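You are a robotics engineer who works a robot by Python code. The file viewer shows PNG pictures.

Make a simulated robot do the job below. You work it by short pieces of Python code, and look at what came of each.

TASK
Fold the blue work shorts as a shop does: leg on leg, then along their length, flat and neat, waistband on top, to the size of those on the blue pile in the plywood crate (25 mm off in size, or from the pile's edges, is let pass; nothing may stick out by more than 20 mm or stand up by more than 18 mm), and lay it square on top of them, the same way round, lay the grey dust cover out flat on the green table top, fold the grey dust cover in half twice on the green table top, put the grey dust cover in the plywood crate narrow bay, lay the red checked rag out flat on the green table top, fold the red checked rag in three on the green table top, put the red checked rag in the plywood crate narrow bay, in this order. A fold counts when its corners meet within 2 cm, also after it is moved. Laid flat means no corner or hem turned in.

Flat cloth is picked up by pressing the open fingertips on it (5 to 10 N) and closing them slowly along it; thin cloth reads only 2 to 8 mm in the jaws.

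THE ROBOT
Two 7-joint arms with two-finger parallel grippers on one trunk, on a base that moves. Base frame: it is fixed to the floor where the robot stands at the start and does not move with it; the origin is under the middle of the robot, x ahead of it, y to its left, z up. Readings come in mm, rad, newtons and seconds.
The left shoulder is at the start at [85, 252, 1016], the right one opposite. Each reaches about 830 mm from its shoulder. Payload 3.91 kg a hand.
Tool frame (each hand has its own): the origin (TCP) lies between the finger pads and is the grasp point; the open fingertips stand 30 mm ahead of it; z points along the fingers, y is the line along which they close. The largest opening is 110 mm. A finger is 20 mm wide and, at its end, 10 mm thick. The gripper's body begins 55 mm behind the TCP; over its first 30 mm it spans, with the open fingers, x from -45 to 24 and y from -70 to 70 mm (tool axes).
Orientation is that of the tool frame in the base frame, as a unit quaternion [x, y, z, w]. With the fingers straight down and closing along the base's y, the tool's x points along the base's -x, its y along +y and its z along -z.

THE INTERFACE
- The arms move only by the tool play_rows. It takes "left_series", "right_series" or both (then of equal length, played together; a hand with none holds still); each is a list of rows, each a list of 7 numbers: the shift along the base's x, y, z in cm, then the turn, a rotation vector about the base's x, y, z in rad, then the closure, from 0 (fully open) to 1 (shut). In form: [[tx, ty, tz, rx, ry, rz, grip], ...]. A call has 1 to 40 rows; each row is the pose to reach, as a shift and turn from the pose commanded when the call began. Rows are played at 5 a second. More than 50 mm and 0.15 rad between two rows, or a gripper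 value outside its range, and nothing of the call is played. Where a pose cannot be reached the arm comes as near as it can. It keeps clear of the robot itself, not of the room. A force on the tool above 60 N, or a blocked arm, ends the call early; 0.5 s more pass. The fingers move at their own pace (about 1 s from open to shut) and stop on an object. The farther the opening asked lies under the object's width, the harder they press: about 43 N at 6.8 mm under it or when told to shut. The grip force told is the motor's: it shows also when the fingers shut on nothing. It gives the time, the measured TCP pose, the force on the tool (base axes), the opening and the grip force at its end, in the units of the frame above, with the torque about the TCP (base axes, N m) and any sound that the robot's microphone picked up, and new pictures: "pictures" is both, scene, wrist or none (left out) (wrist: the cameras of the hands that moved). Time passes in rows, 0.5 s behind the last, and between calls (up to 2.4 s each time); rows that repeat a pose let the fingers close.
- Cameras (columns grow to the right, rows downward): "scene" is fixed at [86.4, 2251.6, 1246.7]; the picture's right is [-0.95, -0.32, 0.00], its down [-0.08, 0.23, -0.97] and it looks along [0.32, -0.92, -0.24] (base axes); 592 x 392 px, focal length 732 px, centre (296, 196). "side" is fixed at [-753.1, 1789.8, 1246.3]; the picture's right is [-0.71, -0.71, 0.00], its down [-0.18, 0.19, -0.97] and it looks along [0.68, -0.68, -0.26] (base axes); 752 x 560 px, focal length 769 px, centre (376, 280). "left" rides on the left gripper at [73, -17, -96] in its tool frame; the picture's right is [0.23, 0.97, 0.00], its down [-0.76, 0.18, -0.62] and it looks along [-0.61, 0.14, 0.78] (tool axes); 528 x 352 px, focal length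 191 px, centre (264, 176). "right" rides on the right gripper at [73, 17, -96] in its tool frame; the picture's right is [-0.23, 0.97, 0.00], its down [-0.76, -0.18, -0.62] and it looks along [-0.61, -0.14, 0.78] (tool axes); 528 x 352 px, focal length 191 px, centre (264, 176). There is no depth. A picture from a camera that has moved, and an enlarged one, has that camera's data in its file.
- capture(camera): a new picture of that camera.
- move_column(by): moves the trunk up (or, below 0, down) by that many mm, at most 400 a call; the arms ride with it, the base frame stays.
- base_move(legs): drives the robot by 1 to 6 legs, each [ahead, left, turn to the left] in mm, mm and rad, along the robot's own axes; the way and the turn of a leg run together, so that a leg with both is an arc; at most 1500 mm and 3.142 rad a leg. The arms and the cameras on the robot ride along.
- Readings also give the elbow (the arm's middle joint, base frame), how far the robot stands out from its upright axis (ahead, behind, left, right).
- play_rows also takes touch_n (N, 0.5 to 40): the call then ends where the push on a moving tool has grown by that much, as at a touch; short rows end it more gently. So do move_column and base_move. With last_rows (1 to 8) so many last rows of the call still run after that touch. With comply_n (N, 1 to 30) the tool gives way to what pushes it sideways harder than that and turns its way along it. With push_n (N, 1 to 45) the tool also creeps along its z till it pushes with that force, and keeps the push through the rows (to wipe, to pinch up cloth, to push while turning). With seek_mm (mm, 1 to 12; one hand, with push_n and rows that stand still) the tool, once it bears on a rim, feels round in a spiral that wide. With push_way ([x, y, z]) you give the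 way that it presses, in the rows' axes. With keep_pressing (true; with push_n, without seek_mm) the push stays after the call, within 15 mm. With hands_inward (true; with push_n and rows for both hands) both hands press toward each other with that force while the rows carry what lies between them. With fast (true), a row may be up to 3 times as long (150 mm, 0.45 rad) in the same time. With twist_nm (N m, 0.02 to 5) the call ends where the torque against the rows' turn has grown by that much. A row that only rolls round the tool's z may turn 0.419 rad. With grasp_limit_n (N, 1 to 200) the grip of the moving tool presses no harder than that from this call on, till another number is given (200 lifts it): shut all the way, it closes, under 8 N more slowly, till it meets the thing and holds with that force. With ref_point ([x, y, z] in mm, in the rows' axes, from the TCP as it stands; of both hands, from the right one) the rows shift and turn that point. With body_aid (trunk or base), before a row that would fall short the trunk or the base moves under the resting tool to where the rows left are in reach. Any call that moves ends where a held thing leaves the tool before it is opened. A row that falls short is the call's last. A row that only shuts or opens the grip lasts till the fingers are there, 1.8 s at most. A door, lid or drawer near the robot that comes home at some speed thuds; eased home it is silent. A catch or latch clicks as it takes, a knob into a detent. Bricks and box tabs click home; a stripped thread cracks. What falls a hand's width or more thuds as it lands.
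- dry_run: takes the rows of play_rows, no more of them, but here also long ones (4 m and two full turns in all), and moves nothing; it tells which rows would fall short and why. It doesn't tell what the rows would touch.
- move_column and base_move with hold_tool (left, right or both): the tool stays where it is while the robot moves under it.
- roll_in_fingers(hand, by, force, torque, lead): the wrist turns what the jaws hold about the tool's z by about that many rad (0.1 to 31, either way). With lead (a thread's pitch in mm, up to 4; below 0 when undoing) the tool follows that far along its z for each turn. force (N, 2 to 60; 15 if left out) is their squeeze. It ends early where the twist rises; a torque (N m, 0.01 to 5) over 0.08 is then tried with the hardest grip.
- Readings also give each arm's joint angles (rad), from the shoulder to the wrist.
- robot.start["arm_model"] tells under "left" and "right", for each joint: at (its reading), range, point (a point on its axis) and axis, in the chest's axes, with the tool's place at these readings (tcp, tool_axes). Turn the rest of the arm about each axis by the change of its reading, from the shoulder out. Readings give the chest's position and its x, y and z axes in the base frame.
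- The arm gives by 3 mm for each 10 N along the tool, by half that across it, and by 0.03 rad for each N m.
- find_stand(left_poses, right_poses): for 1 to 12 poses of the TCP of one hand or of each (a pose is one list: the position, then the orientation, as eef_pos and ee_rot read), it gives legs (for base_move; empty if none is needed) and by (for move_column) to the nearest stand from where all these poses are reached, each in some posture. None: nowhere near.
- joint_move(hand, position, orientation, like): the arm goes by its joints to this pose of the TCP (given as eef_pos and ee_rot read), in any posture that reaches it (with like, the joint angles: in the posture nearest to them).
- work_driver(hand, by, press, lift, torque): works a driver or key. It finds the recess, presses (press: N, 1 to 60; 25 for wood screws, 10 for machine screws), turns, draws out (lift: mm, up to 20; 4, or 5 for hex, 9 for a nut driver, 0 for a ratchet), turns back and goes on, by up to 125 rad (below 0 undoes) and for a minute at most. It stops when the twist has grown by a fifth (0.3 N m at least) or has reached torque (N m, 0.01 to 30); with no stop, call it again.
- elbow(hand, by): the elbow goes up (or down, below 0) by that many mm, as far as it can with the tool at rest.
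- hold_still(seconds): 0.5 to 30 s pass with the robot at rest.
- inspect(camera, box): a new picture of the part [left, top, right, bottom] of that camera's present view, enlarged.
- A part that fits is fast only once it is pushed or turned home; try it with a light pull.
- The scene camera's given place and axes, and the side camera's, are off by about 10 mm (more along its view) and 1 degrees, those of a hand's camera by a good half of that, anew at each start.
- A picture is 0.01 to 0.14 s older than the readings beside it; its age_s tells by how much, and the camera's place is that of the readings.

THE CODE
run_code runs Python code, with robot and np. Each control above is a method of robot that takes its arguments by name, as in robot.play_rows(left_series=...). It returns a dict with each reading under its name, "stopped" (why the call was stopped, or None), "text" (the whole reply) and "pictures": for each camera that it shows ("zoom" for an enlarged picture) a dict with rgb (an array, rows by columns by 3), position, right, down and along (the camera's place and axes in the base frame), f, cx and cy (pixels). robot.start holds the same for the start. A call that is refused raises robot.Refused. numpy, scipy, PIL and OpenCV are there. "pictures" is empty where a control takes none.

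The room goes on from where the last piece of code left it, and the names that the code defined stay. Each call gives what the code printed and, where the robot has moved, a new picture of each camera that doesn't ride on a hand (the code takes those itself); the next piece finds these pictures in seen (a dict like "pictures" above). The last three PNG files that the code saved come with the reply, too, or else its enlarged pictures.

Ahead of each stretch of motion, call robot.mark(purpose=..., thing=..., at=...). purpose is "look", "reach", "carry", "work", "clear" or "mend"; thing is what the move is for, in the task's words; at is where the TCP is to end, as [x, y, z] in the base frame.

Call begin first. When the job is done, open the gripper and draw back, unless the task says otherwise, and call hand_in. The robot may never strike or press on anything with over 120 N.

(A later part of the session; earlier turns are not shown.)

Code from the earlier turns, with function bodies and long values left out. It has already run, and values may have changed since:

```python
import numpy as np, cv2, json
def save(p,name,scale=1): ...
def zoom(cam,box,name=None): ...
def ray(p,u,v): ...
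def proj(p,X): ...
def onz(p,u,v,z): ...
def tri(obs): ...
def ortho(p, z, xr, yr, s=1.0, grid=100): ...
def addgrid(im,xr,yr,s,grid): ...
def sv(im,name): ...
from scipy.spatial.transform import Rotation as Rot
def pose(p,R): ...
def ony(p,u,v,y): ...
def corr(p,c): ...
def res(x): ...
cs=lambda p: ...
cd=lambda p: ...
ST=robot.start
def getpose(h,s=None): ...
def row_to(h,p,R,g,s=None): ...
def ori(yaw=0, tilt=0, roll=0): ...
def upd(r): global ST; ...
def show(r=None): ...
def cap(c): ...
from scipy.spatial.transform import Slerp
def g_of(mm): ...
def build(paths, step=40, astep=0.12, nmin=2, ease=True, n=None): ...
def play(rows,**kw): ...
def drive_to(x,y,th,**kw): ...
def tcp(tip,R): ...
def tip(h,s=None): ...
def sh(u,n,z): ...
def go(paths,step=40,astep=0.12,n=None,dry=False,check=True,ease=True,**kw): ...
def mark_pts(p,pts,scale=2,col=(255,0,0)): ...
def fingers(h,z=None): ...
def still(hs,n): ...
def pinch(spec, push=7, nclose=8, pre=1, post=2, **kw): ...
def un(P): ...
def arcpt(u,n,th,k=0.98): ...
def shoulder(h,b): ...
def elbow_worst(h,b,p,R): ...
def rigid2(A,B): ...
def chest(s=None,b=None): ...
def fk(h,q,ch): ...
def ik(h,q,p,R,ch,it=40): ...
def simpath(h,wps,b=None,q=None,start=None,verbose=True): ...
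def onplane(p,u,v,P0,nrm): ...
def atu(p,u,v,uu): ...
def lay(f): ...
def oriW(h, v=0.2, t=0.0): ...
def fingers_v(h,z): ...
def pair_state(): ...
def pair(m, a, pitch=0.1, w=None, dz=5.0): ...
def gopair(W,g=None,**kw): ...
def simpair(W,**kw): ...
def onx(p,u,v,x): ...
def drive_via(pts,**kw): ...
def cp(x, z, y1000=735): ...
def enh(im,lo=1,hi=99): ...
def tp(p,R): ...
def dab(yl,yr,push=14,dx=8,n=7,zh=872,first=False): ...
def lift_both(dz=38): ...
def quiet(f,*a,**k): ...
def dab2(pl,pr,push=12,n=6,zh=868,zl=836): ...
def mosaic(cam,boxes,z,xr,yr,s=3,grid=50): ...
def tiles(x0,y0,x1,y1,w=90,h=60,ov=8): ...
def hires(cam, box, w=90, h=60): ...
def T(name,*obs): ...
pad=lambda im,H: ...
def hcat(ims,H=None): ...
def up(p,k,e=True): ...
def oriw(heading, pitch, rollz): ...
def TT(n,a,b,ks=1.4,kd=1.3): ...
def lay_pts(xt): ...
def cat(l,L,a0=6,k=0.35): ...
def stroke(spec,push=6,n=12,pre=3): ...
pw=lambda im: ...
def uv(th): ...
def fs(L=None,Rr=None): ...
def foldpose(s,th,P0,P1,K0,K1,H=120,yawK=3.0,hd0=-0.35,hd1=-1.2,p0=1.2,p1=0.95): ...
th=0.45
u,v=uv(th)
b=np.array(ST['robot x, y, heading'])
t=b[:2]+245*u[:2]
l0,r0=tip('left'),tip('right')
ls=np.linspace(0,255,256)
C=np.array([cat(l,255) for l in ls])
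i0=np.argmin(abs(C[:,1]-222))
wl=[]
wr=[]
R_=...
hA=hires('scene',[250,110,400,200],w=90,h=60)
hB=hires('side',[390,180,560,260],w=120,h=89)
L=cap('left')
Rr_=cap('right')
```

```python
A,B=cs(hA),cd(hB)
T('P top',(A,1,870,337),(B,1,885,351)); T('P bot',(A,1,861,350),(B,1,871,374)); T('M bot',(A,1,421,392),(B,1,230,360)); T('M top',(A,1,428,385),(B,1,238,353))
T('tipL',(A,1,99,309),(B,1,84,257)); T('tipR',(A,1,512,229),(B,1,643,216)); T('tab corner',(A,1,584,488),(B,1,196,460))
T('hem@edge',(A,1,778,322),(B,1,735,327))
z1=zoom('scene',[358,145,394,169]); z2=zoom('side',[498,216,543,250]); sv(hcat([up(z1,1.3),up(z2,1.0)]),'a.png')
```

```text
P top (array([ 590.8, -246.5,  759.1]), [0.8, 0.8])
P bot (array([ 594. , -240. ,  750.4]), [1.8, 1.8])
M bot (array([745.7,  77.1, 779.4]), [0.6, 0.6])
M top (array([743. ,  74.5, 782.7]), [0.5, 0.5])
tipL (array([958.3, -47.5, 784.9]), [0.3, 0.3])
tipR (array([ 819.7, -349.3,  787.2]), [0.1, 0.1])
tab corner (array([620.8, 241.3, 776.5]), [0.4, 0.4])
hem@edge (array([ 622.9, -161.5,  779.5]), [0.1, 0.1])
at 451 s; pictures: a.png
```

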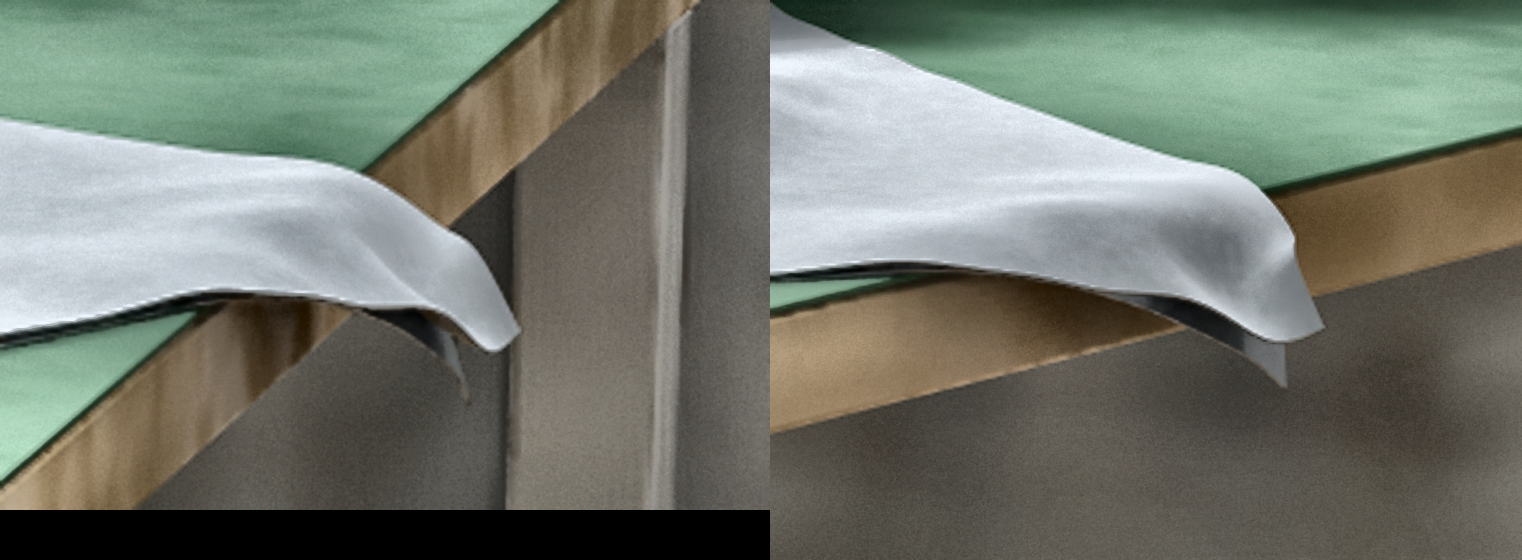

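```python
print('rag tip',onz(L,598/1.5,228/1.5,795),onz(L,560/1.5,220/1.5,790))
def chest_at(b):
    c,C=chest(); b0=ST['robot x, y, heading']; Rz=Rot.from_rotvec([0,0,b[2]-b0[2]]).as_matrix()
    return Rz@(c-[b0[0],b0[1],0])+[b[0],b[1],0],Rz@C
def simp(h,wps,b=None,q=None,verbose=True):
    # wps: (tip,R)
    ch=chest_at(b) if b is not None else chest(); q=ST[h+'_joint angles'] if q is None else q
    p0,R0_,_,_=fk(h,q,ch); worst=np.full(7,9.); ey=[]; err=0
    for p,R in wps:
        p=tcp(p,R); n=int(max(np.linalg.norm(p-p0)/40,(R*R0_.inv()).magnitude()/0.15))+1; sl=Slerp([0,1],Rot.concatenate([R0_,R]))
        for f in np.arange(1,n+1)/n:
            q,e,el,mg=ik(h,q,p0+(p-p0)*f,sl(f),ch); worst=np.minimum(worst,mg); ey.append(el); err=max(err,e)
        p0,R0_=p,R
    ey=np.array(ey)
    if verbose: print(' ',h,'q',q.round(2),'margin %.2f j%d'%(worst.min(),worst.argmin()+1),'err %.0f'%err,'elbow',el.round(0),'min y %.0f z %.0f'%(ey[:,1].min(),ey[:,2].min()))
    return q
Pt=np.array([612,-236,780.])
for b in [(200,-110,0),(230,-150,0.15),(170,-110,0),(200,-170,0.2)]:
    print(b)
    for pit,hd in ((1.4,-0.2),(1.4,-0.45)):
        R=oriw(hd,pit,-1.57+hd); simp('left',[(np.array([700,-50,880.]),oriw(-0.45,0.6,-2.0)),(Pt+[-50,20,-20],R),(Pt,R)],b=b)
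    simp('right',[(tip('right'),getpose('right')[1])],b=b)
```

```text
rag tip [1071.045  -71.048  795.   ] [1054.041  -65.273  790.   ]
(200, -110, 0)
  left q [ 1.45 -0.11 -2.03  1.75 -0.48 -1.84  0.24] margin 0.06 j6 err 0 elbow [525.  79. 892.] min y 79 z 871
  left q [ 1.43  0.08 -1.98  1.88 -0.61 -1.54  0.15] margin 0.21 j4 err 0 elbow [526. 139. 884.] min y 139 z 863
  right q [ 1.87  0.53 -1.46  1.19 -1.77  1.49 -0.46] margin 0.50 j6 err 0 elbow [ 566. -505. 1036.] min y -558 z 1033
(230, -150, 0.15)
  left q [ 1.37 -0.08 -2.04  1.84 -0.6  -1.77  0.15] margin 0.13 j6 err 0 elbow [506.  92. 872.] min y 92 z 853
  left q [ 1.34  0.11 -1.97  1.96 -0.71 -1.43  0.05] margin 0.17 j4 err 0 elbow [494. 154. 863.] min y 154 z 844
  right q [ 1.83  0.79 -1.45  1.55 -1.78  1.49 -0.21] margin 0.51 j6 err 0 elbow [ 614. -565. 1036.] min y -566 z 1035
(170, -110, 0)
  left q [ 1.45 -0.07 -1.97  1.71 -0.48 -1.74  0.22] margin 0.15 j6 err 0 elbow [497.  90. 892.] min y 90 z 872
  left q [ 1.42  0.11 -1.91  1.84 -0.61 -1.43  0.13] margin 0.29 j4 err 0 elbow [495. 150. 883.] min y 150 z 863
  right q [ 1.89  0.43 -1.46  0.98 -1.76  1.47 -0.57] margin 0.50 j6 err 0 elbow [ 549. -475. 1038.] min y -559 z 1033
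(200, -170, 0.2)
  left q [ 1.33 -0.01 -1.94  1.83 -0.65 -1.6   0.08] margin 0.26 j4 err 0 elbow [453. 108. 862.] min y 108 z 845
  left q [ 1.28  0.18 -1.84  1.93 -0.72 -1.23 -0.02] margin 0.25 j4 err 0 elbow [431. 165. 852.] min y 165 z 837
  right q [ 1.84  0.77 -1.45  1.45 -1.77  1.49 -0.23] margin 0.51 j6 err 0 elbow [ 608. -559. 1037.] min y -566 z 1035
at 451 s; pictures: none, as the robot has not moved
```

```python
l0=tip('left'); Rl=getpose('left')[1]
def tw(p,R,mm): return (tcp(p,R),R,g_of(mm))
R1=oriw(-0.45,0.25,-2.0); R2=oriw(-0.4,0.85,-1.97)
robot.mark(purpose='clear',thing='grey dust cover',at=[float(x) for x in l0+28*u+[0,0,60]])
rows=build({'left':[tw(l0+7*u,Rl,17)]},n=3); rows['left_series']+=[rows['left_series'][-1]]*1
play(rows)
go({'left':[tw(l0+20*u+[0,0,2],Rl,17),tw(l0+32*u+[0,0,9],Rl,17),tw(l0+34*u+[0,0,45],Rl,22)]},step=10)
robot.mark(purpose='reach',thing='grey dust cover',at=[590,-228,785])
go({'left':[tw(np.array([930,-75,885.]),R1,40),tw(np.array([770,-130,880.]),R2,55)]},step=40)
drive_to(170,-110,0,hold_tool='right')
print(tip('left'),tip('right'))
hA=hires('scene',[250,110,400,200],w=90,h=60); sv(hA['rgb'],'a.png')
L=cap('left'); sv(up(L,2),'c.png')
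```

```text
DRY 8 left hand would fall short: row 3, 4, 5, 6, 7, 8 (row 3: the arm is stretched; short by 7.0 mm and 0.0 rad; the last pose is in reach with the trunk moved by -50.0 mm; with body_aid the robot looks for a place from which the rows are in reach)
Traceback (most recent call last):
  File "code194", line 7, in <module>
    go({'left':[tw(l0+20*u+[0,0,2],Rl,17),tw(l0+32*u+[0,0,9],Rl,17),tw(l0+34*u+[0,0,45],Rl,22)]},step=10)
    ~~^^^^^^^^^^^^^^^^^^^^^^^^^^^^^^^^^^^^^^^^^^^^^^^^^^^^^^^^^^^^^^^^^^^^^^^^^^^^^^^^^^^^^^^^^^^^^^^^^^^
  File "code19", line 11, in go
    raise RuntimeError('not in reach')
RuntimeError: not in reach
at 452 s; pictures: scene, side
```

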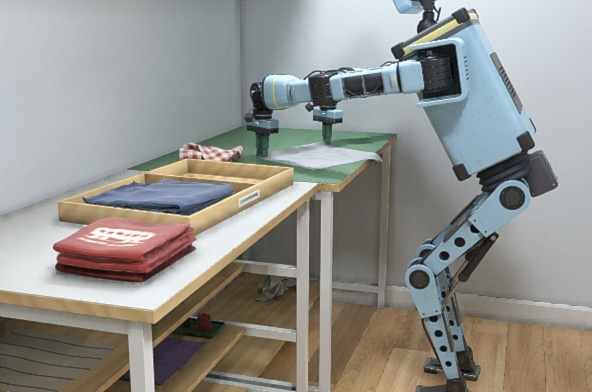

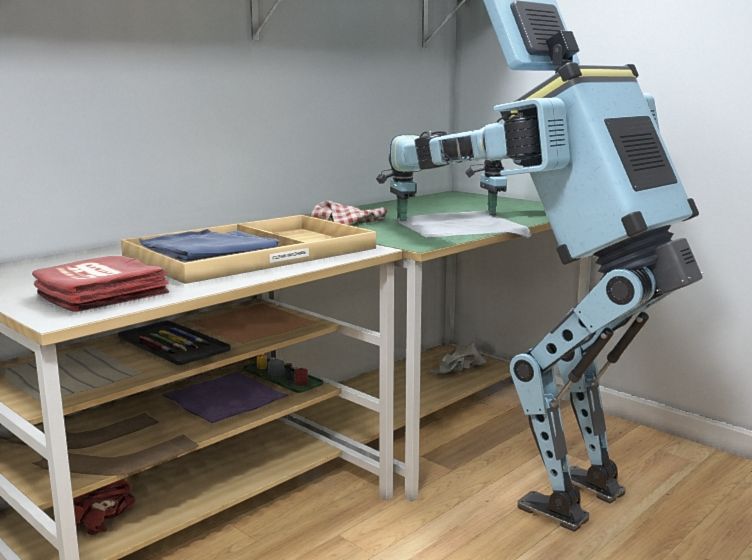

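```python
Ra=oriw(-th,0.12,-1.57-th); Rb=oriw(-th,0.22,-1.57-th)
go({'left':[tw(l0+20*u+[0,0,4],Ra,17),tw(l0+32*u+[0,0,13],Rb,17),tw(l0+32*u+[0,0,48],Rb,22)]},step=10)
robot.mark(purpose='reach',thing='grey dust cover',at=[590,-228,785])
go({'left':[tw(np.array([930,-75,885.]),oriw(-0.45,0.35,-2.0),40),tw(np.array([770,-130,880.]),R2,55)]},step=40)
drive_to(170,-110,0,hold_tool='right')
print(tip('left'),tip('right'))
hA=hires('scene',[250,110,400,200],w=90,h=60); sv(hA['rgb'],'a.png')
L=cap('left'); sv(up(L,2),'c.png')
```

```text
stopped: None | base [310.0, -109.7, 0.001] chest [363.0, -110.2, 1108.9] out [730.0, 300.0, 330.0, 540.0]
left [994.4, -58.6, 868.5] z [ 0.2  -0.09 -0.98] y [ 0.88 -0.42  0.22] F [-0.4, -0.4, -0.4] open 22.7 gf 0.0 elb [711.8, 146.9, 1058.0] q [ 1.96  0.1  -1.44  0.86  1.32 -1.36 -1.26]
right [830.4, -344.4, 817.6] z [ 0.02 -0.01 -1.  ] y [ 0.9  -0.44  0.03] F [0.6, -0.9, 1.9] open 1.8 gf 42.7 elb [628.0, -576.9, 1033.0] q [ 1.82  0.79 -1.47  1.76 -1.81  1.51 -0.15]
stopped: None | base [310.0, -109.7, 0.001] chest [363.4, -110.0, 1107.5] out [590.0, 300.0, 410.0, 540.0]
left [749.1, -120.8, 899.9] z [ 0.69 -0.29 -0.66] y [ 0.61 -0.26  0.75] F [-0.1, 0.2, -0.3] open 54.7 gf 0.0 elb [693.2, 234.0, 1023.8] q [ 1.87  0.37 -1.63  2.28  0.47 -1.55 -0.06]
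right [830.5, -344.3, 817.5] z [ 0.02 -0.01 -1.  ] y [ 0.9  -0.44  0.03] F [0.5, -0.8, 1.5] open 1.8 gf 43.1 elb [627.9, -577.0, 1031.8] q [ 1.82  0.79 -1.47  1.76 -1.8   1.51 -0.15]
stopped: None | base [170.0, -110.8, 0.002] chest [222.8, -110.4, 1107.4] out [730.0, 300.0, 410.0, 440.0]
left [608.5, -121.8, 900.0] z [ 0.69 -0.29 -0.66] y [ 0.61 -0.26  0.75] F [0.0, 0.1, -0.4] open 54.7 gf 0.2 elb [552.9, 232.9, 1024.0] q [ 1.87  0.37 -1.63  2.28  0.48 -1.55 -0.06]
right [829.6, -344.4, 817.6] z [ 0.03 -0.02 -1.  ] y [ 0.9  -0.44  0.03] F [0.5, -1.1, 1.5] open 1.8 gf 43.2 elb [548.0, -475.0, 1036.0] q [ 1.88  0.44 -1.44  0.99 -1.78  1.48 -0.57]
[ 629.207 -130.592  880.153] [ 830.35  -344.921  787.614]
at 460 s; pictures: scene, side, a.png, c.png
```

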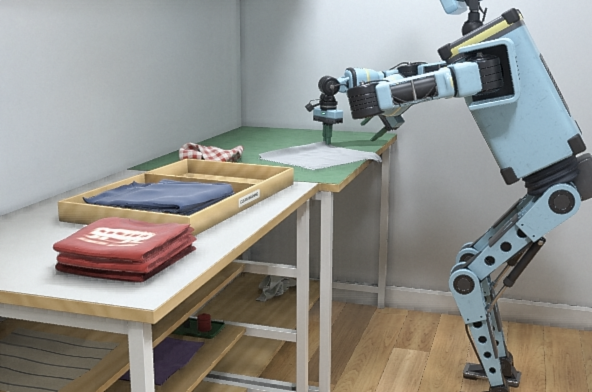

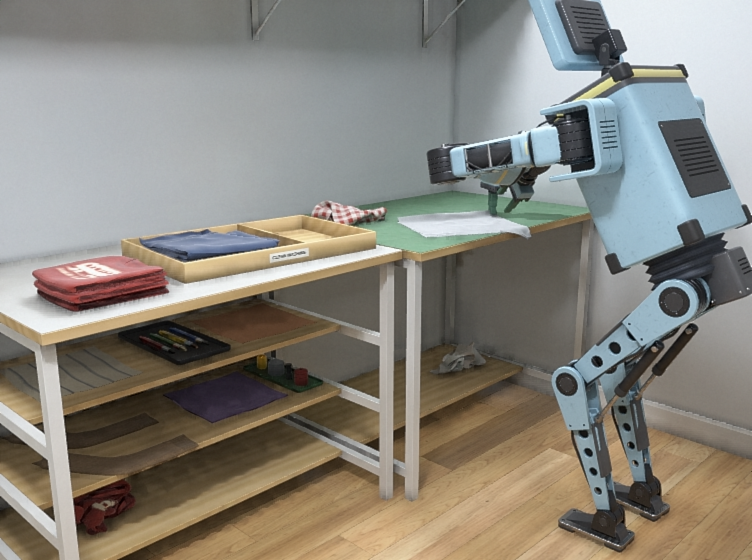

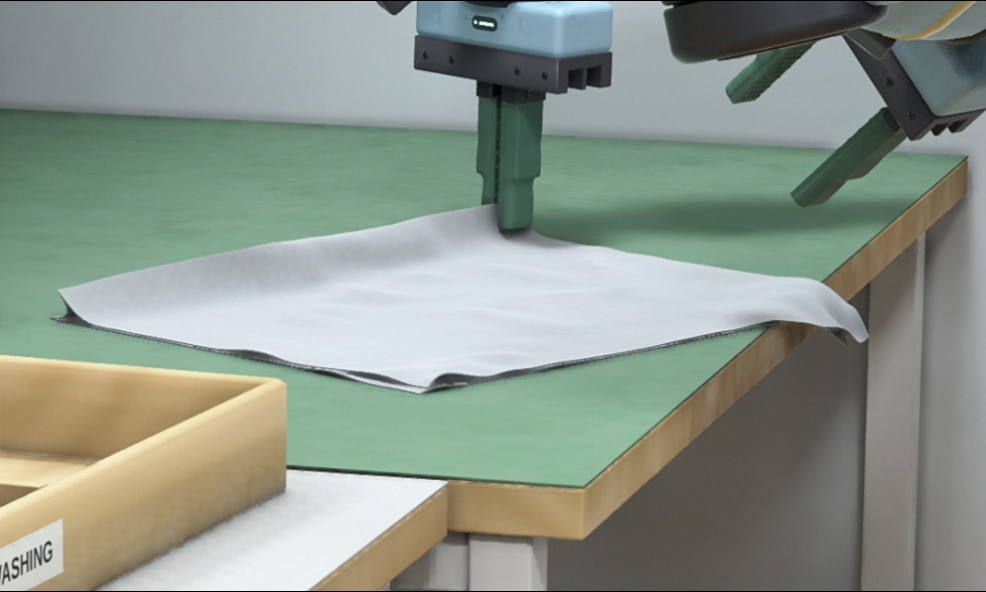

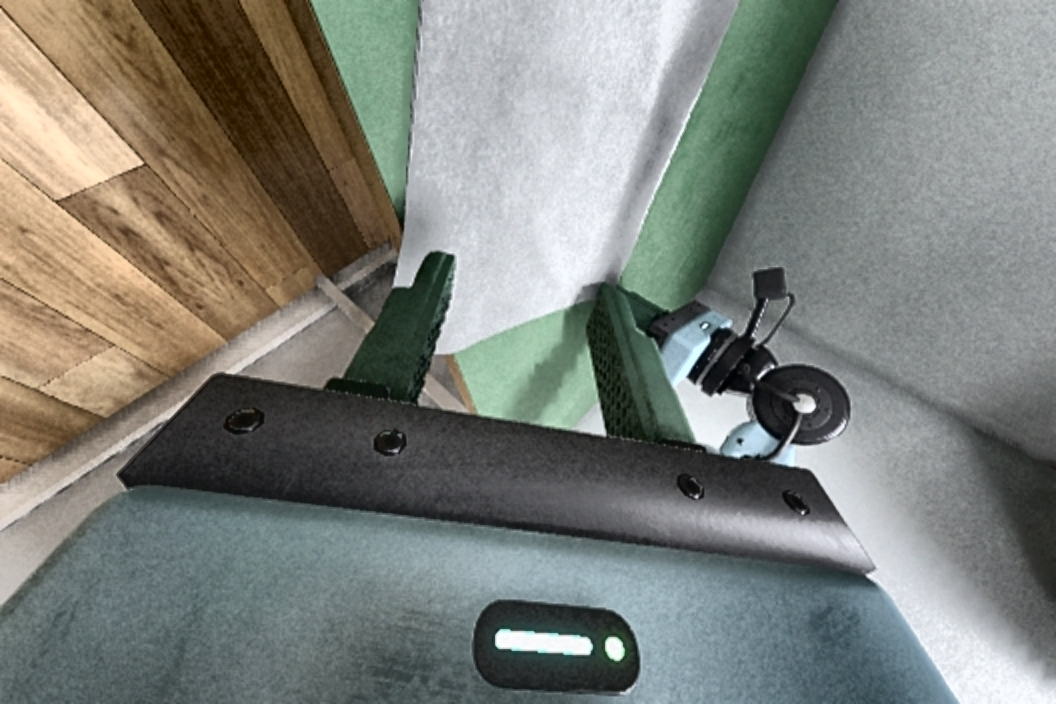

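```python
z1=zoom('scene',[358,145,394,169]); z2=zoom('side',[498,216,543,250]); sv(hcat([up(z1,1.3),up(z2,1.0)]),'a.png')
z3=zoom('scene',[250,144,286,168]); z4=zoom('side',[388,204,433,238]); sv(hcat([up(z3,1.3),up(z4,1.0)]),'b.png')
print(z1['rgb'].shape,z2['rgb'].shape)
```

```text
(392, 592, 3) (560, 752, 3)
at 460 s; pictures: a.png, b.png
```

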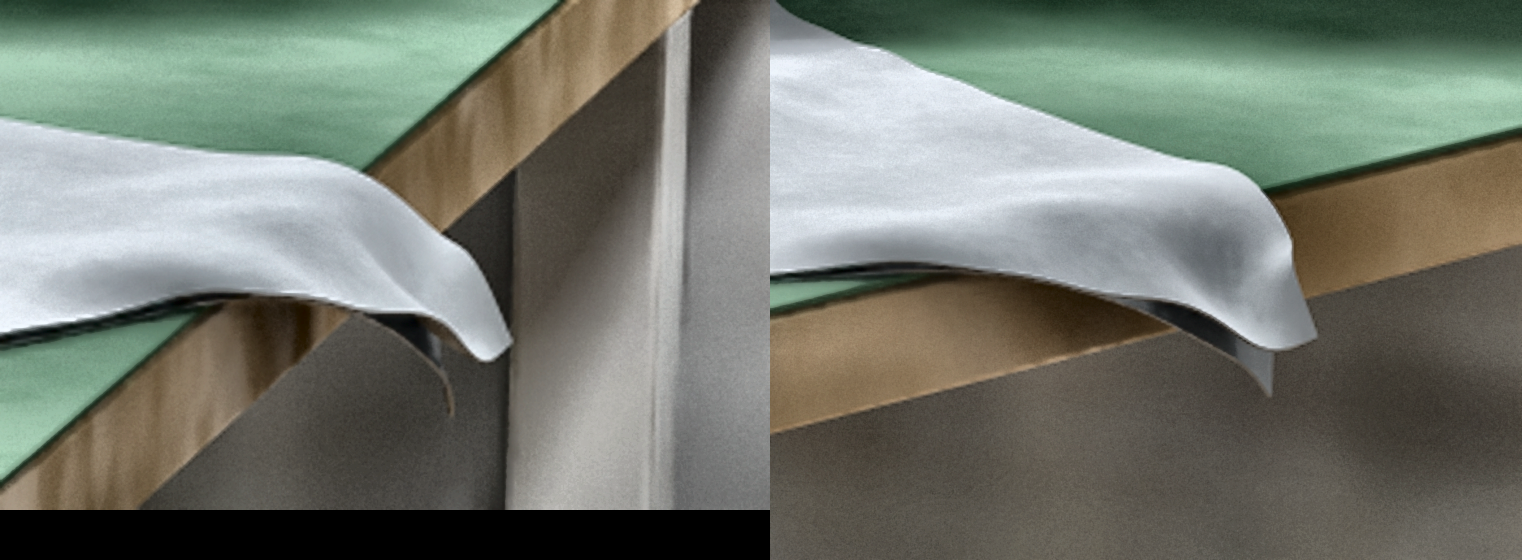

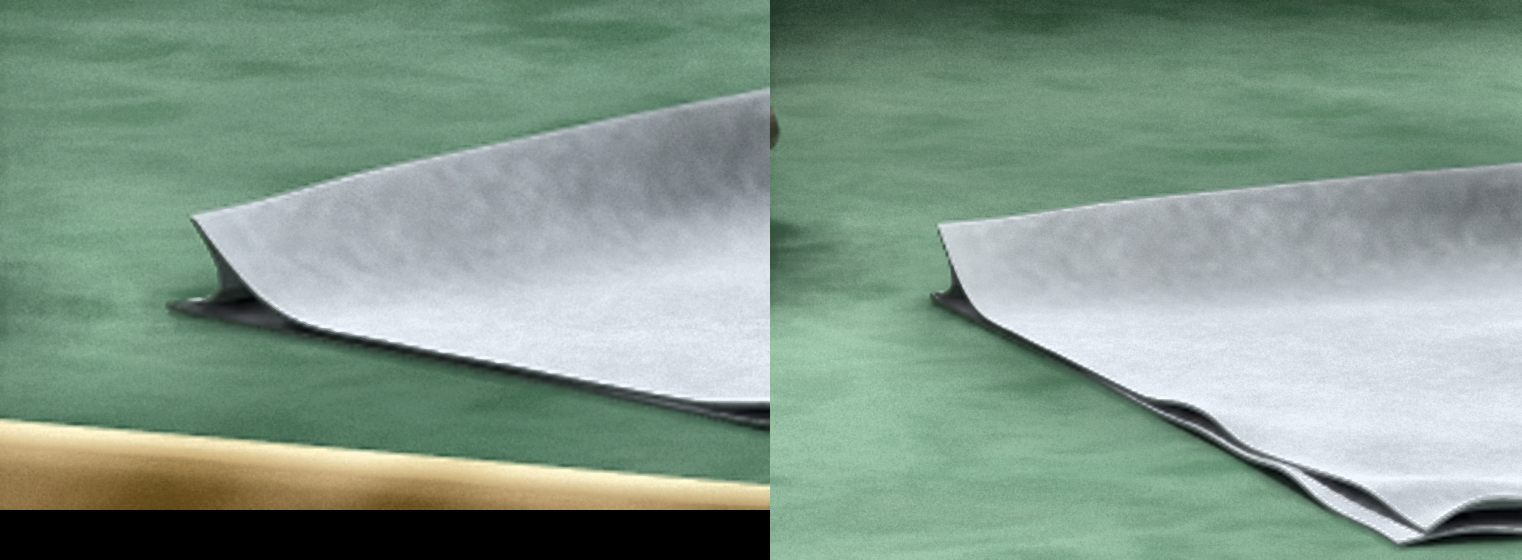

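```python
A,B=cs(z1),cd(z2)
T('P top',(A,1.3,511,341),(B,1,1317-770,338)); T('P bot',(A,1.3,452,416),(B,1,1270-770,397)); T('top hem low',(A,1.3,486,361),(B,1,1270-770,350))
T('side edge top',(A,1.3,450,238),(B,1,1291-770,243)); T('hem at edge',(A,1.3,225,300),(B,1,935-770,272))
A,B=cs(z3),cd(z4)
T('Q up',(A,1.3,193,217),(B,1,938-770,225)); T('Q low',(A,1.3,166,306),(B,1,930-770,297))
print('edge left cam',onz(L,310/2,0,778),onz(L,398/2,225/2,778),onz(L,455/2,357/2,778))
print('edge left cam z783',onz(L,310/2,0,783),onz(L,398/2,225/2,783),onz(L,455/2,357/2,783))
z5=zoom('scene',[352,108,406,144]); z6=zoom('side',[490,175,544,215]); sv(hcat([up(z5,1.3),up(z6,1.0)]),'a.png')
R=getpose('left')[1]; t=tip('left'); ya=R.apply([0,1,0]); xa=R.apply([1,0,0])
for s in (-1,1):
  c=t+s*27.3*ya+10*xa; print(c.round(1),proj(cs(z5),c)*1.3,proj(cd(z6),c)+[770,0])
```

```text
P top (array([ 591.8, -247.9,  758. ]), [0.3, 0.3])
P bot (array([ 601.3, -246.9,  744.6]), [0.2, 0.2])
top hem low (array([ 593.1, -233.7,  757.2]), [0.2, 0.2])
side edge top (array([ 604.6, -256.2,  773.8]), [0.0, 0.0])
hem at edge (array([ 622.7, -161.5,  778.7]), [0.2, 0.2])
Q up (array([978.4, -40.2, 794.7]), [0.2, 0.2])
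Q low (array([985.2, -45.2, 778.2]), [0.4, 0.4])
edge left cam [634.115 -58.246 778.   ] [ 634.507 -149.114  778.   ] [ 639.495 -281.998  778.   ]
edge left cam z783 [631.982 -57.21  783.   ] [ 632.362 -145.439  783.   ] [ 637.206 -274.462  783.   ]
[ 616.5 -114.3  859.7] [225.51  425.498] [924.598 469.857]
[ 649.7 -128.4  900.6] [106.471 238.202] [847.681 259.938]
at 460 s; pictures: a.png
```

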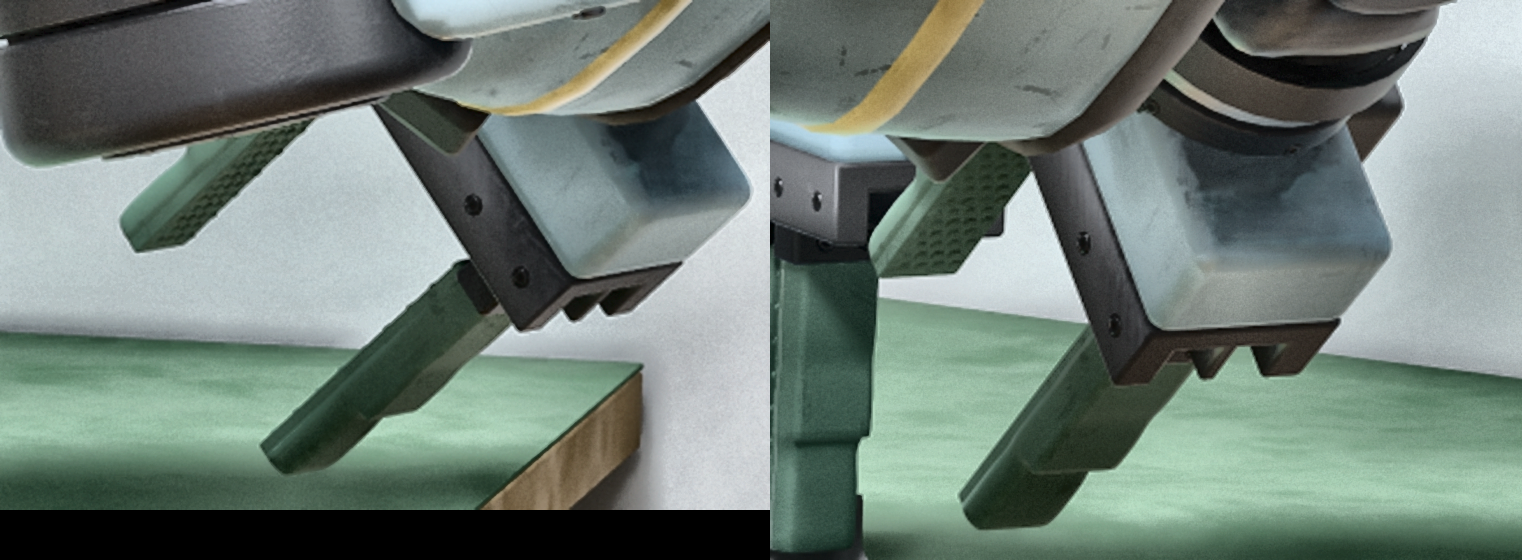

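```python
A,B=cs(z5),cd(z6)
T('low',(A,1.3,260,447),(B,1,958-770,498)); T('upp',(A,1.3,136,252),(B,1,880-770,277))
R=oriw(-0.3,1.4,-1.87)
print(R.apply([0,0,1]),R.apply([0,1,0]),R.apply([1,0,0]))
simp('left',[(np.array([590,-190,830.]),oriw(-0.35,1.2,-1.92)),(np.array([560,-215,765.]),R),(np.array([615,-225,765.]),R)])
go({'left':[tw(np.array([590,-185,835.]),oriw(-0.35,1.2,-1.92),50),tw(np.array([565,-205,768.]),R,50),tw(np.array([615,-225,765.]),R,50)]},dry=True)
```

```text
low (array([ 608.5, -116.1,  854.4]), [0.2, 0.2])
upp (array([ 643.4, -132. ,  897.1]), [0.0, 0.0])
[ 0.941 -0.291 -0.17 ] [ 0.163 -0.049  0.985] [ 0.295  0.955 -0.001]
  left q [ 1.56 -0.03 -2.09  1.76 -0.44 -1.68  0.34] margin 0.17 j6 err 0 elbow [518. 104. 915.] min y 99 z 899
DRY 8 every row is in reach
at 460 s; pictures: scene, side
```

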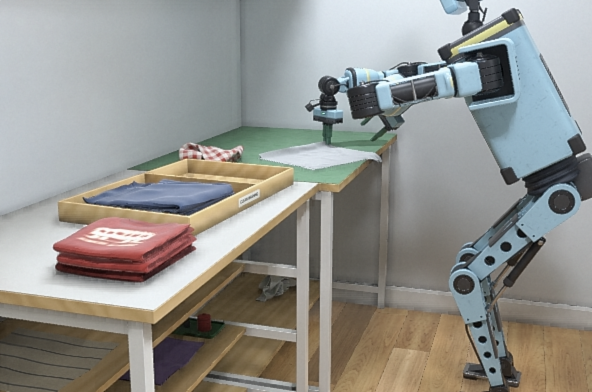

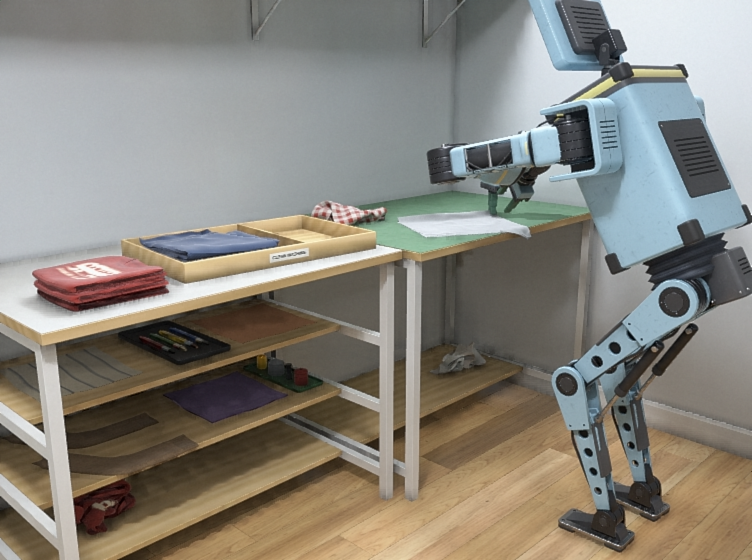

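```python
RS=oriw(-0.15,1.4,-1.72); yaS=RS.apply([0,1,0]); OFF=np.array([7,3,4.5])
def lowf(p,w): return tw(np.array(p,float)+OFF+w/2*yaS,RS,w)
w=[tw(np.array([585,-185,840.]),oriw(-0.28,1.2,-1.85),62),lowf([548,-232,745],64),lowf([575,-241,734],64)]
simp('left',[(x[0]+30*x[1].apply([0,0,1]),x[1]) for x in w])
go({'left':w},step=25)
z1=zoom('scene',[358,135,412,171]); z2=zoom('side',[498,206,558,251]); sv(hcat([up(z1,1.3),up(z2,1.0)]),'a.png')
R=getpose('left')[1]; t=tip('left'); ya=R.apply([0,1,0]); xa=R.apply([1,0,0])
for s in (-1,1):
  c=t+s*ST['left_opening']/2*ya+10*xa if 'left_opening' in ST else t+s*32*ya+10*xa; print(c.round(1),proj(cs(z1),c-OFF)*1.3,proj(cd(z2),c-OFF)+[770,0])
L=cap('left'); sv(up(L,2),'c.png')
```

```text
left q [ 1.51 -0.18 -2.09  1.68 -0.36 -1.89  0.35] margin 0.02 j6 err 0 elbow [501.  56. 907.] min y 56 z 904
stopped: None | base [169.8, -110.8, 0.002] chest [222.3, -110.4, 1107.9] out [730.0, 300.0, 310.0, 440.0]
left [558.0, -234.0, 775.7] z [ 0.97 -0.15 -0.17] y [ 0.17 -0.02  0.98] F [-0.8, 0.2, 0.8] open 63.7 gf 0.1 elb [472.1, 80.1, 866.0] q [ 1.34 -0.1  -1.93  1.68 -0.57 -1.8   0.17]
right [829.4, -344.5, 818.6] z [ 0.02 -0.02 -1.  ] y [ 0.9  -0.44  0.03] F [-0.5, -0.2, 0.9] open 1.8 gf 43.3 elb [548.0, -475.0, 1036.0] q [ 1.88  0.44 -1.44  0.99 -1.78  1.48 -0.57]
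[ 583.2 -227.8  739.1] [387.776 480.725] [1194.503  489.278]
[ 594.2 -229.2  801.8] [353.904 228.121] [1174.447  238.174]
at 462 s; pictures: scene, side, a.png, c.png
```

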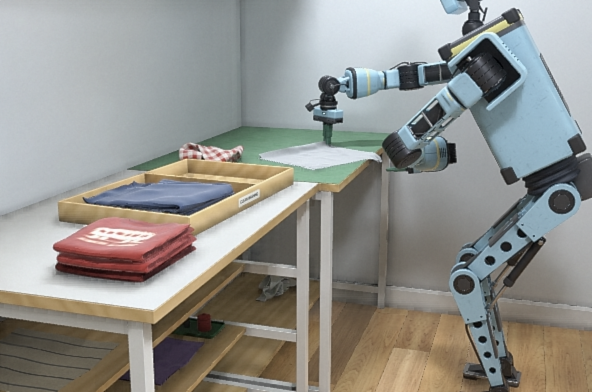

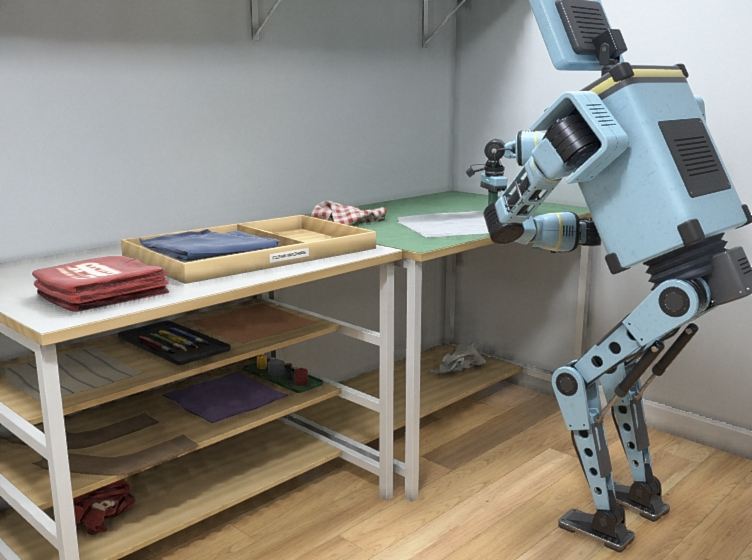

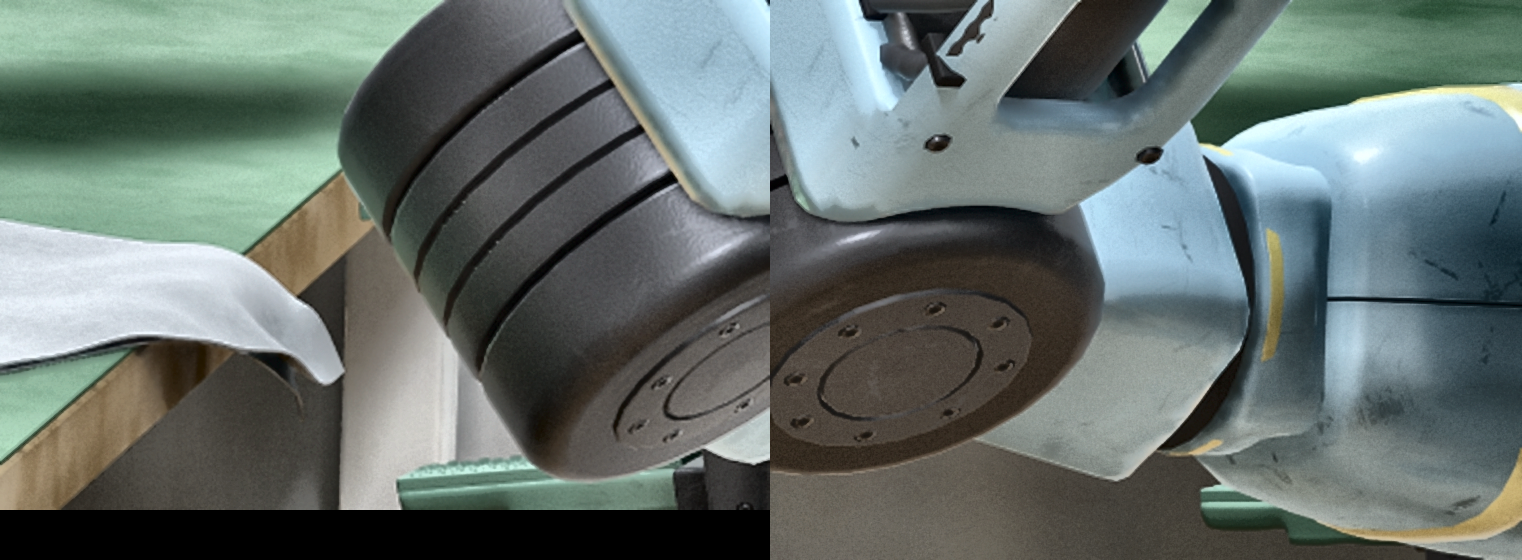

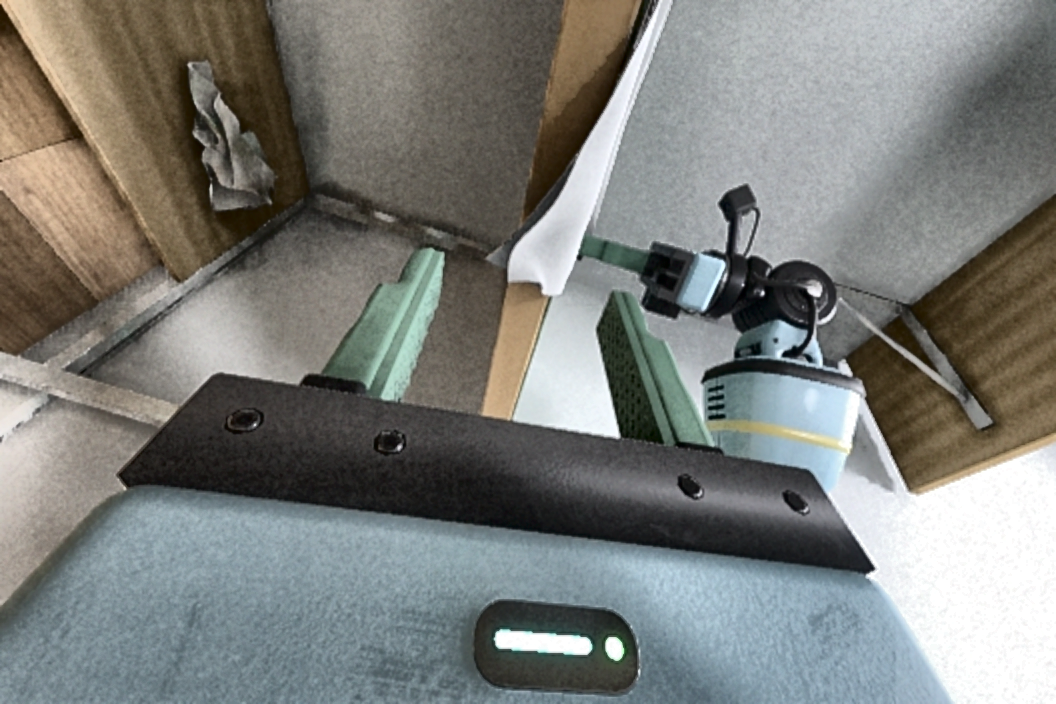

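```python
OFF=np.array([9,3,4.5])
go({'left':[lowf([610,-246,734],64),lowf([625,-249,735],64),lowf([621,-249,741],64),lowf([612,-248,747],64),lowf([606,-246,756],62),lowf([603,-243,767],56),lowf([603,-241,775],50)]},step=6)
z1=zoom('scene',[358,135,412,171]); sv(up(z1,1.6),'a.png')
L=cap('left'); zl=zoom('left',[180,70,360,190]); sv(up(zl,2),'c.png')
```

```text
stopped: None | base [169.8, -110.8, 0.002] chest [222.3, -110.4, 1107.7] out [730.0, 300.0, 310.0, 440.0]
left [586.5, -234.9, 808.9] z [ 0.97 -0.15 -0.17] y [ 0.17 -0.02  0.99] F [-1.0, 0.0, 0.8] open 50.0 gf 0.0 elb [490.0, 86.0, 882.9] q [ 1.41 -0.08 -1.86  1.73 -0.52 -1.77  0.12]
right [829.3, -344.6, 818.3] z [ 0.02 -0.02 -1.  ] y [ 0.9  -0.44  0.03] F [0.1, -0.5, 1.2] open 1.8 gf 43.3 elb [548.0, -475.0, 1036.0] q [ 1.88  0.44 -1.44  0.99 -1.78  1.48 -0.57]
at 466 s; pictures: scene, side, a.png, c.png
```

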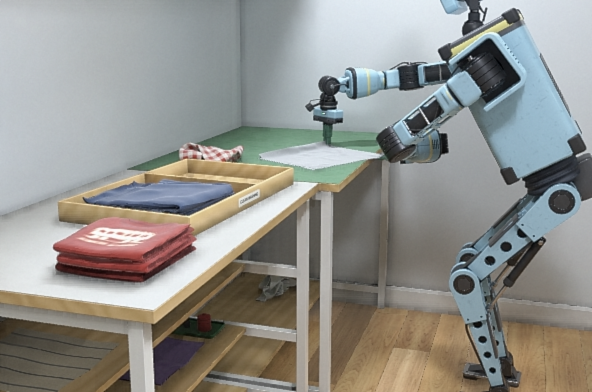

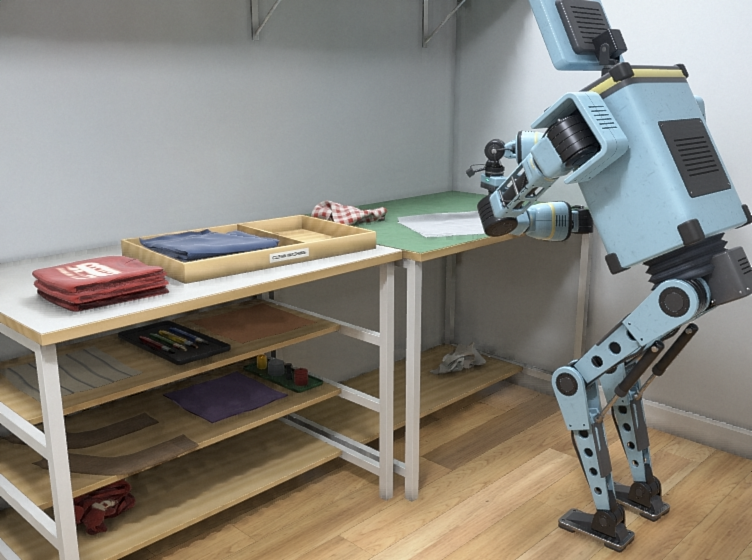

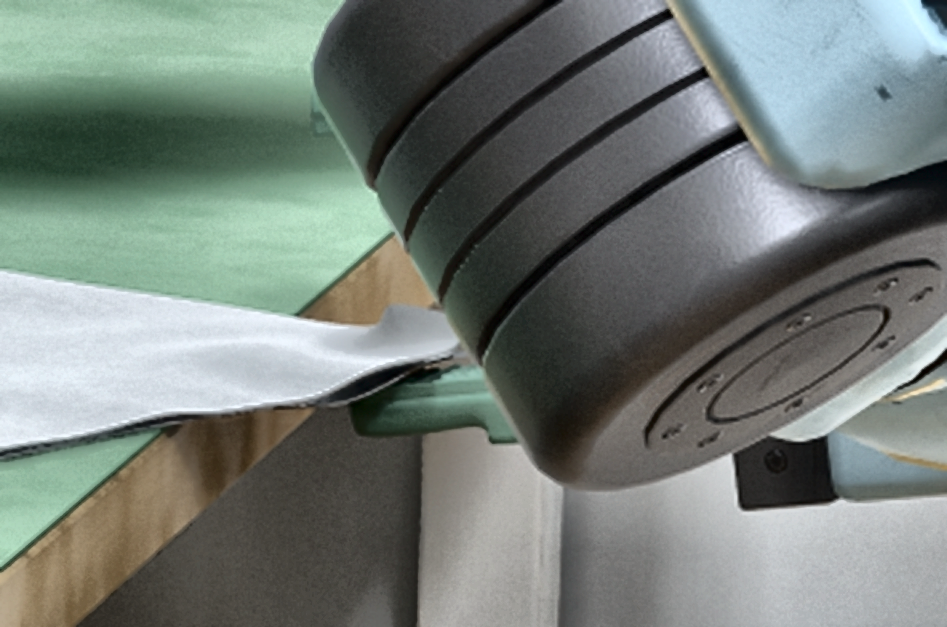

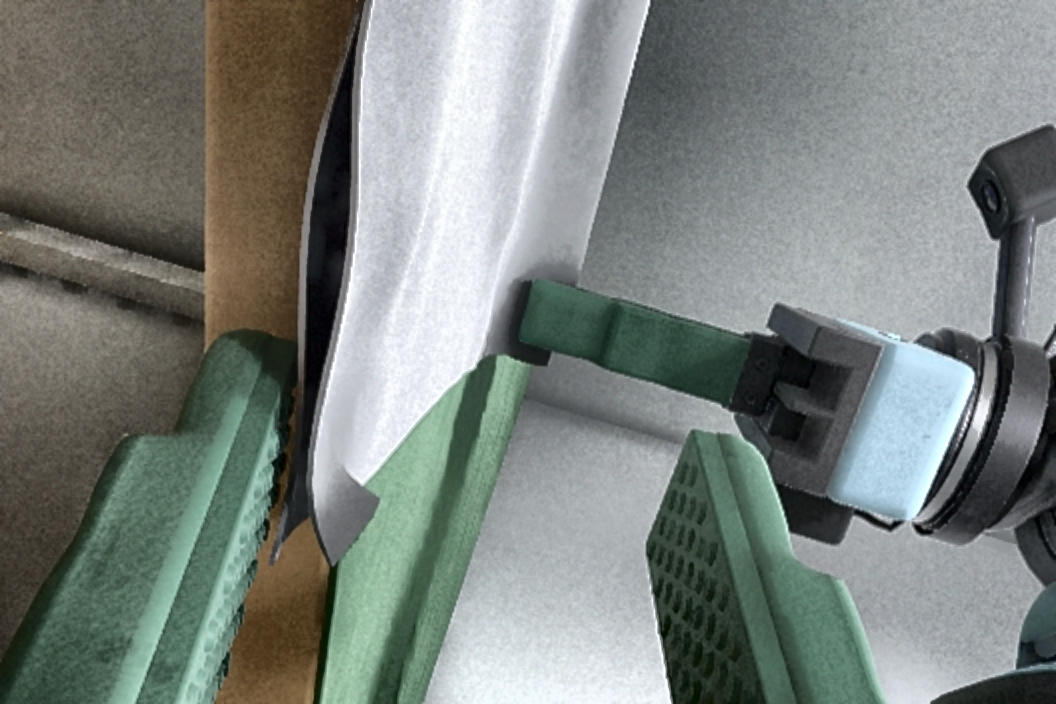

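```python
go({'left':[lowf([607,-241,776],38),lowf([609,-241,777],20),lowf([609,-241,778],0),lowf([609,-241,778],0)]},n=9,ease=False)
still(['left'],2) if False else None
print(tip('left'),tip('right'))
zl=zoom('left',[180,70,360,190]); sv(up(zl,2),'c.png')
```

```text
stopped: None | base [169.8, -110.8, 0.002] chest [222.2, -110.3, 1107.8] out [730.0, 300.0, 310.0, 440.0]
left [589.5, -233.1, 787.2] z [ 0.98 -0.14 -0.17] y [ 0.16 -0.03  0.99] F [-0.4, 0.2, 2.1] open 2.2 gf 40.1 elb [482.9, 87.0, 875.8] q [ 1.38 -0.08 -1.88  1.67 -0.54 -1.74  0.15]
right [829.2, -344.5, 818.3] z [ 0.02 -0.02 -1.  ] y [ 0.9  -0.44  0.03] F [0.0, -0.6, 1.2] open 1.8 gf 42.8 elb [548.0, -475.0, 1036.0] q [ 1.88  0.44 -1.44  0.99 -1.78  1.48 -0.57]
[ 618.767 -237.413  782.216] [ 829.919 -344.971  788.312]
at 468 s; pictures: scene, side, c.png
```

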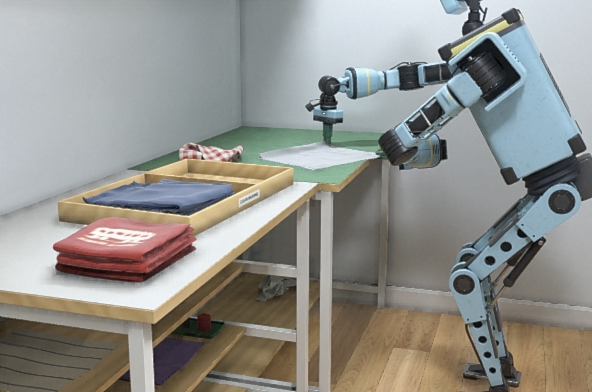

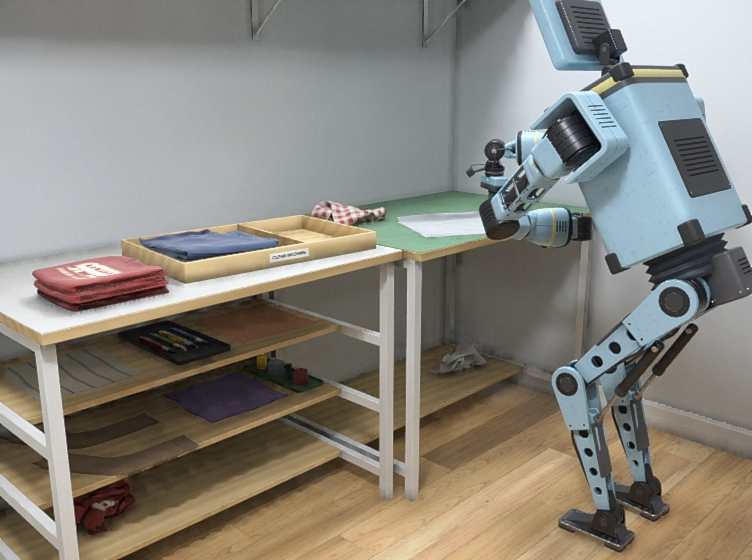

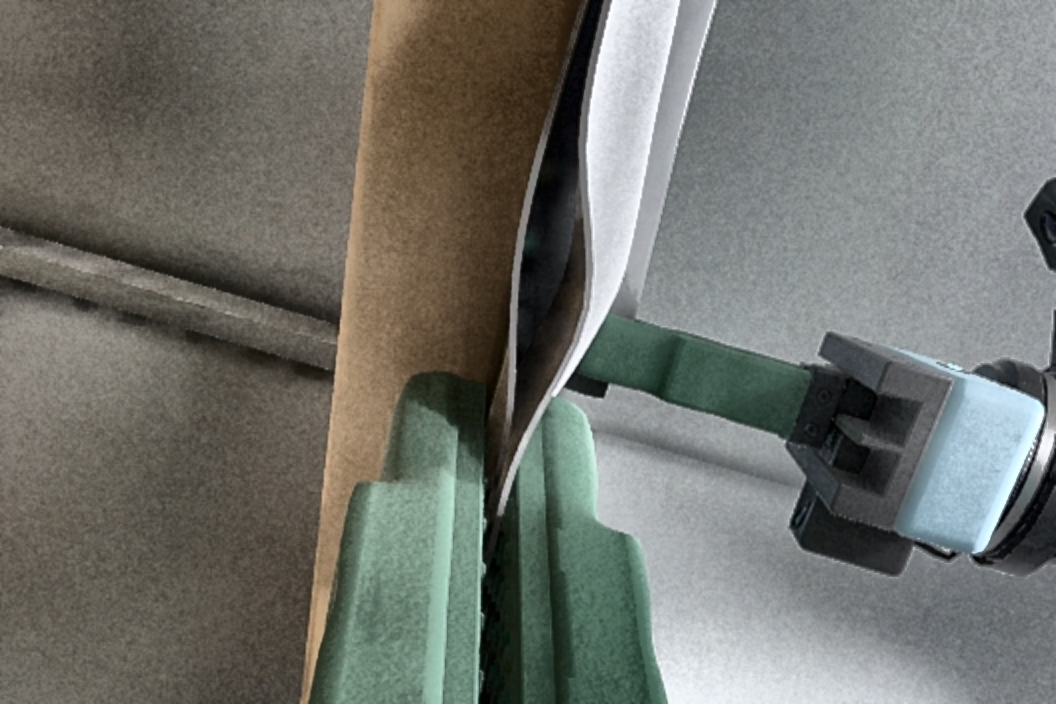

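```python
th=0.472; u,v=uv(th); Z=np.array([0,0,1.])
PL0,KR0=tip('left'),tip('right')
def Lori(s):
    hd=np.interp(s,[0,0.5,1],[-0.15,-0.47,-1.15]); pit=np.interp(s,[0,0.25,0.5,1],[1.4,1.1,0.9,0.85])
    yaw=np.interp(s,[0,0.5,1],[-1.72,-0.47,-1.15+1.57]); return oriw(hd,pit,yaw)
def Rori(s): return oriw(0.15,np.interp(s,[0,0.5,1],[0.03,0.2,0.22]),-2.02-3.05*s)
st1=[(8,30,0.08),(28,75,0.27),(62,112,0.47)]
st3=[(285,88,0.72),(312,52,0.9),(326,28,1.0)]
b1=np.array([*(np.array(ST['robot x, y, heading'][:2])+190*v[:2]),0.002])
ql=simp('left',[(PL0+d*v+z*Z,Lori(s)) for d,z,s in st1]); qr=simp('right',[(KR0+d*v+(z-4)*Z,Rori(s)) for d,z,s in st1])
simp('left',[(PL0+d*v+z*Z,Lori(s)) for d,z,s in st3],b=b1,q=ql); simp('right',[(KR0+d*v+(z-4)*Z,Rori(s)) for d,z,s in st3],b=b1,q=qr)
w1={'left':[tp(PL0+d*v+z*Z,Lori(s)) for d,z,s in st1],'right':[tp(KR0+d*v+(z-4)*Z,Rori(s)) for d,z,s in st1]}
go(w1,step=15,astep=0.1,dry=True); print(b1)
```

```text
left q [ 1.18  0.08 -1.04  2.15  0.04 -1.67  0.65] margin 0.29 j6 err 0 elbow [457. 141. 844.] min y 100 z 844
  right q [ 1.99  0.38 -1.32  1.07 -1.85  1.55  0.97] margin 0.46 j6 err 0 elbow [ 558. -460. 1074.] min y -482 z 1041
  left q [ 0.86  0.04 -0.37  1.93  0.7  -1.51  1.04] margin 0.36 j4 err 0 elbow [462. 315. 793.] min y 314 z 793
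  right q [ 1.87  0.1  -1.25  0.69 -2.03  1.38  2.48] margin 0.47 j6 err 0 elbow [ 654. -198. 1034.] min y -285 z 1034
DRY 18 every row is in reach
[256.187  58.426   0.002]
at 468 s; pictures: scene, side
```

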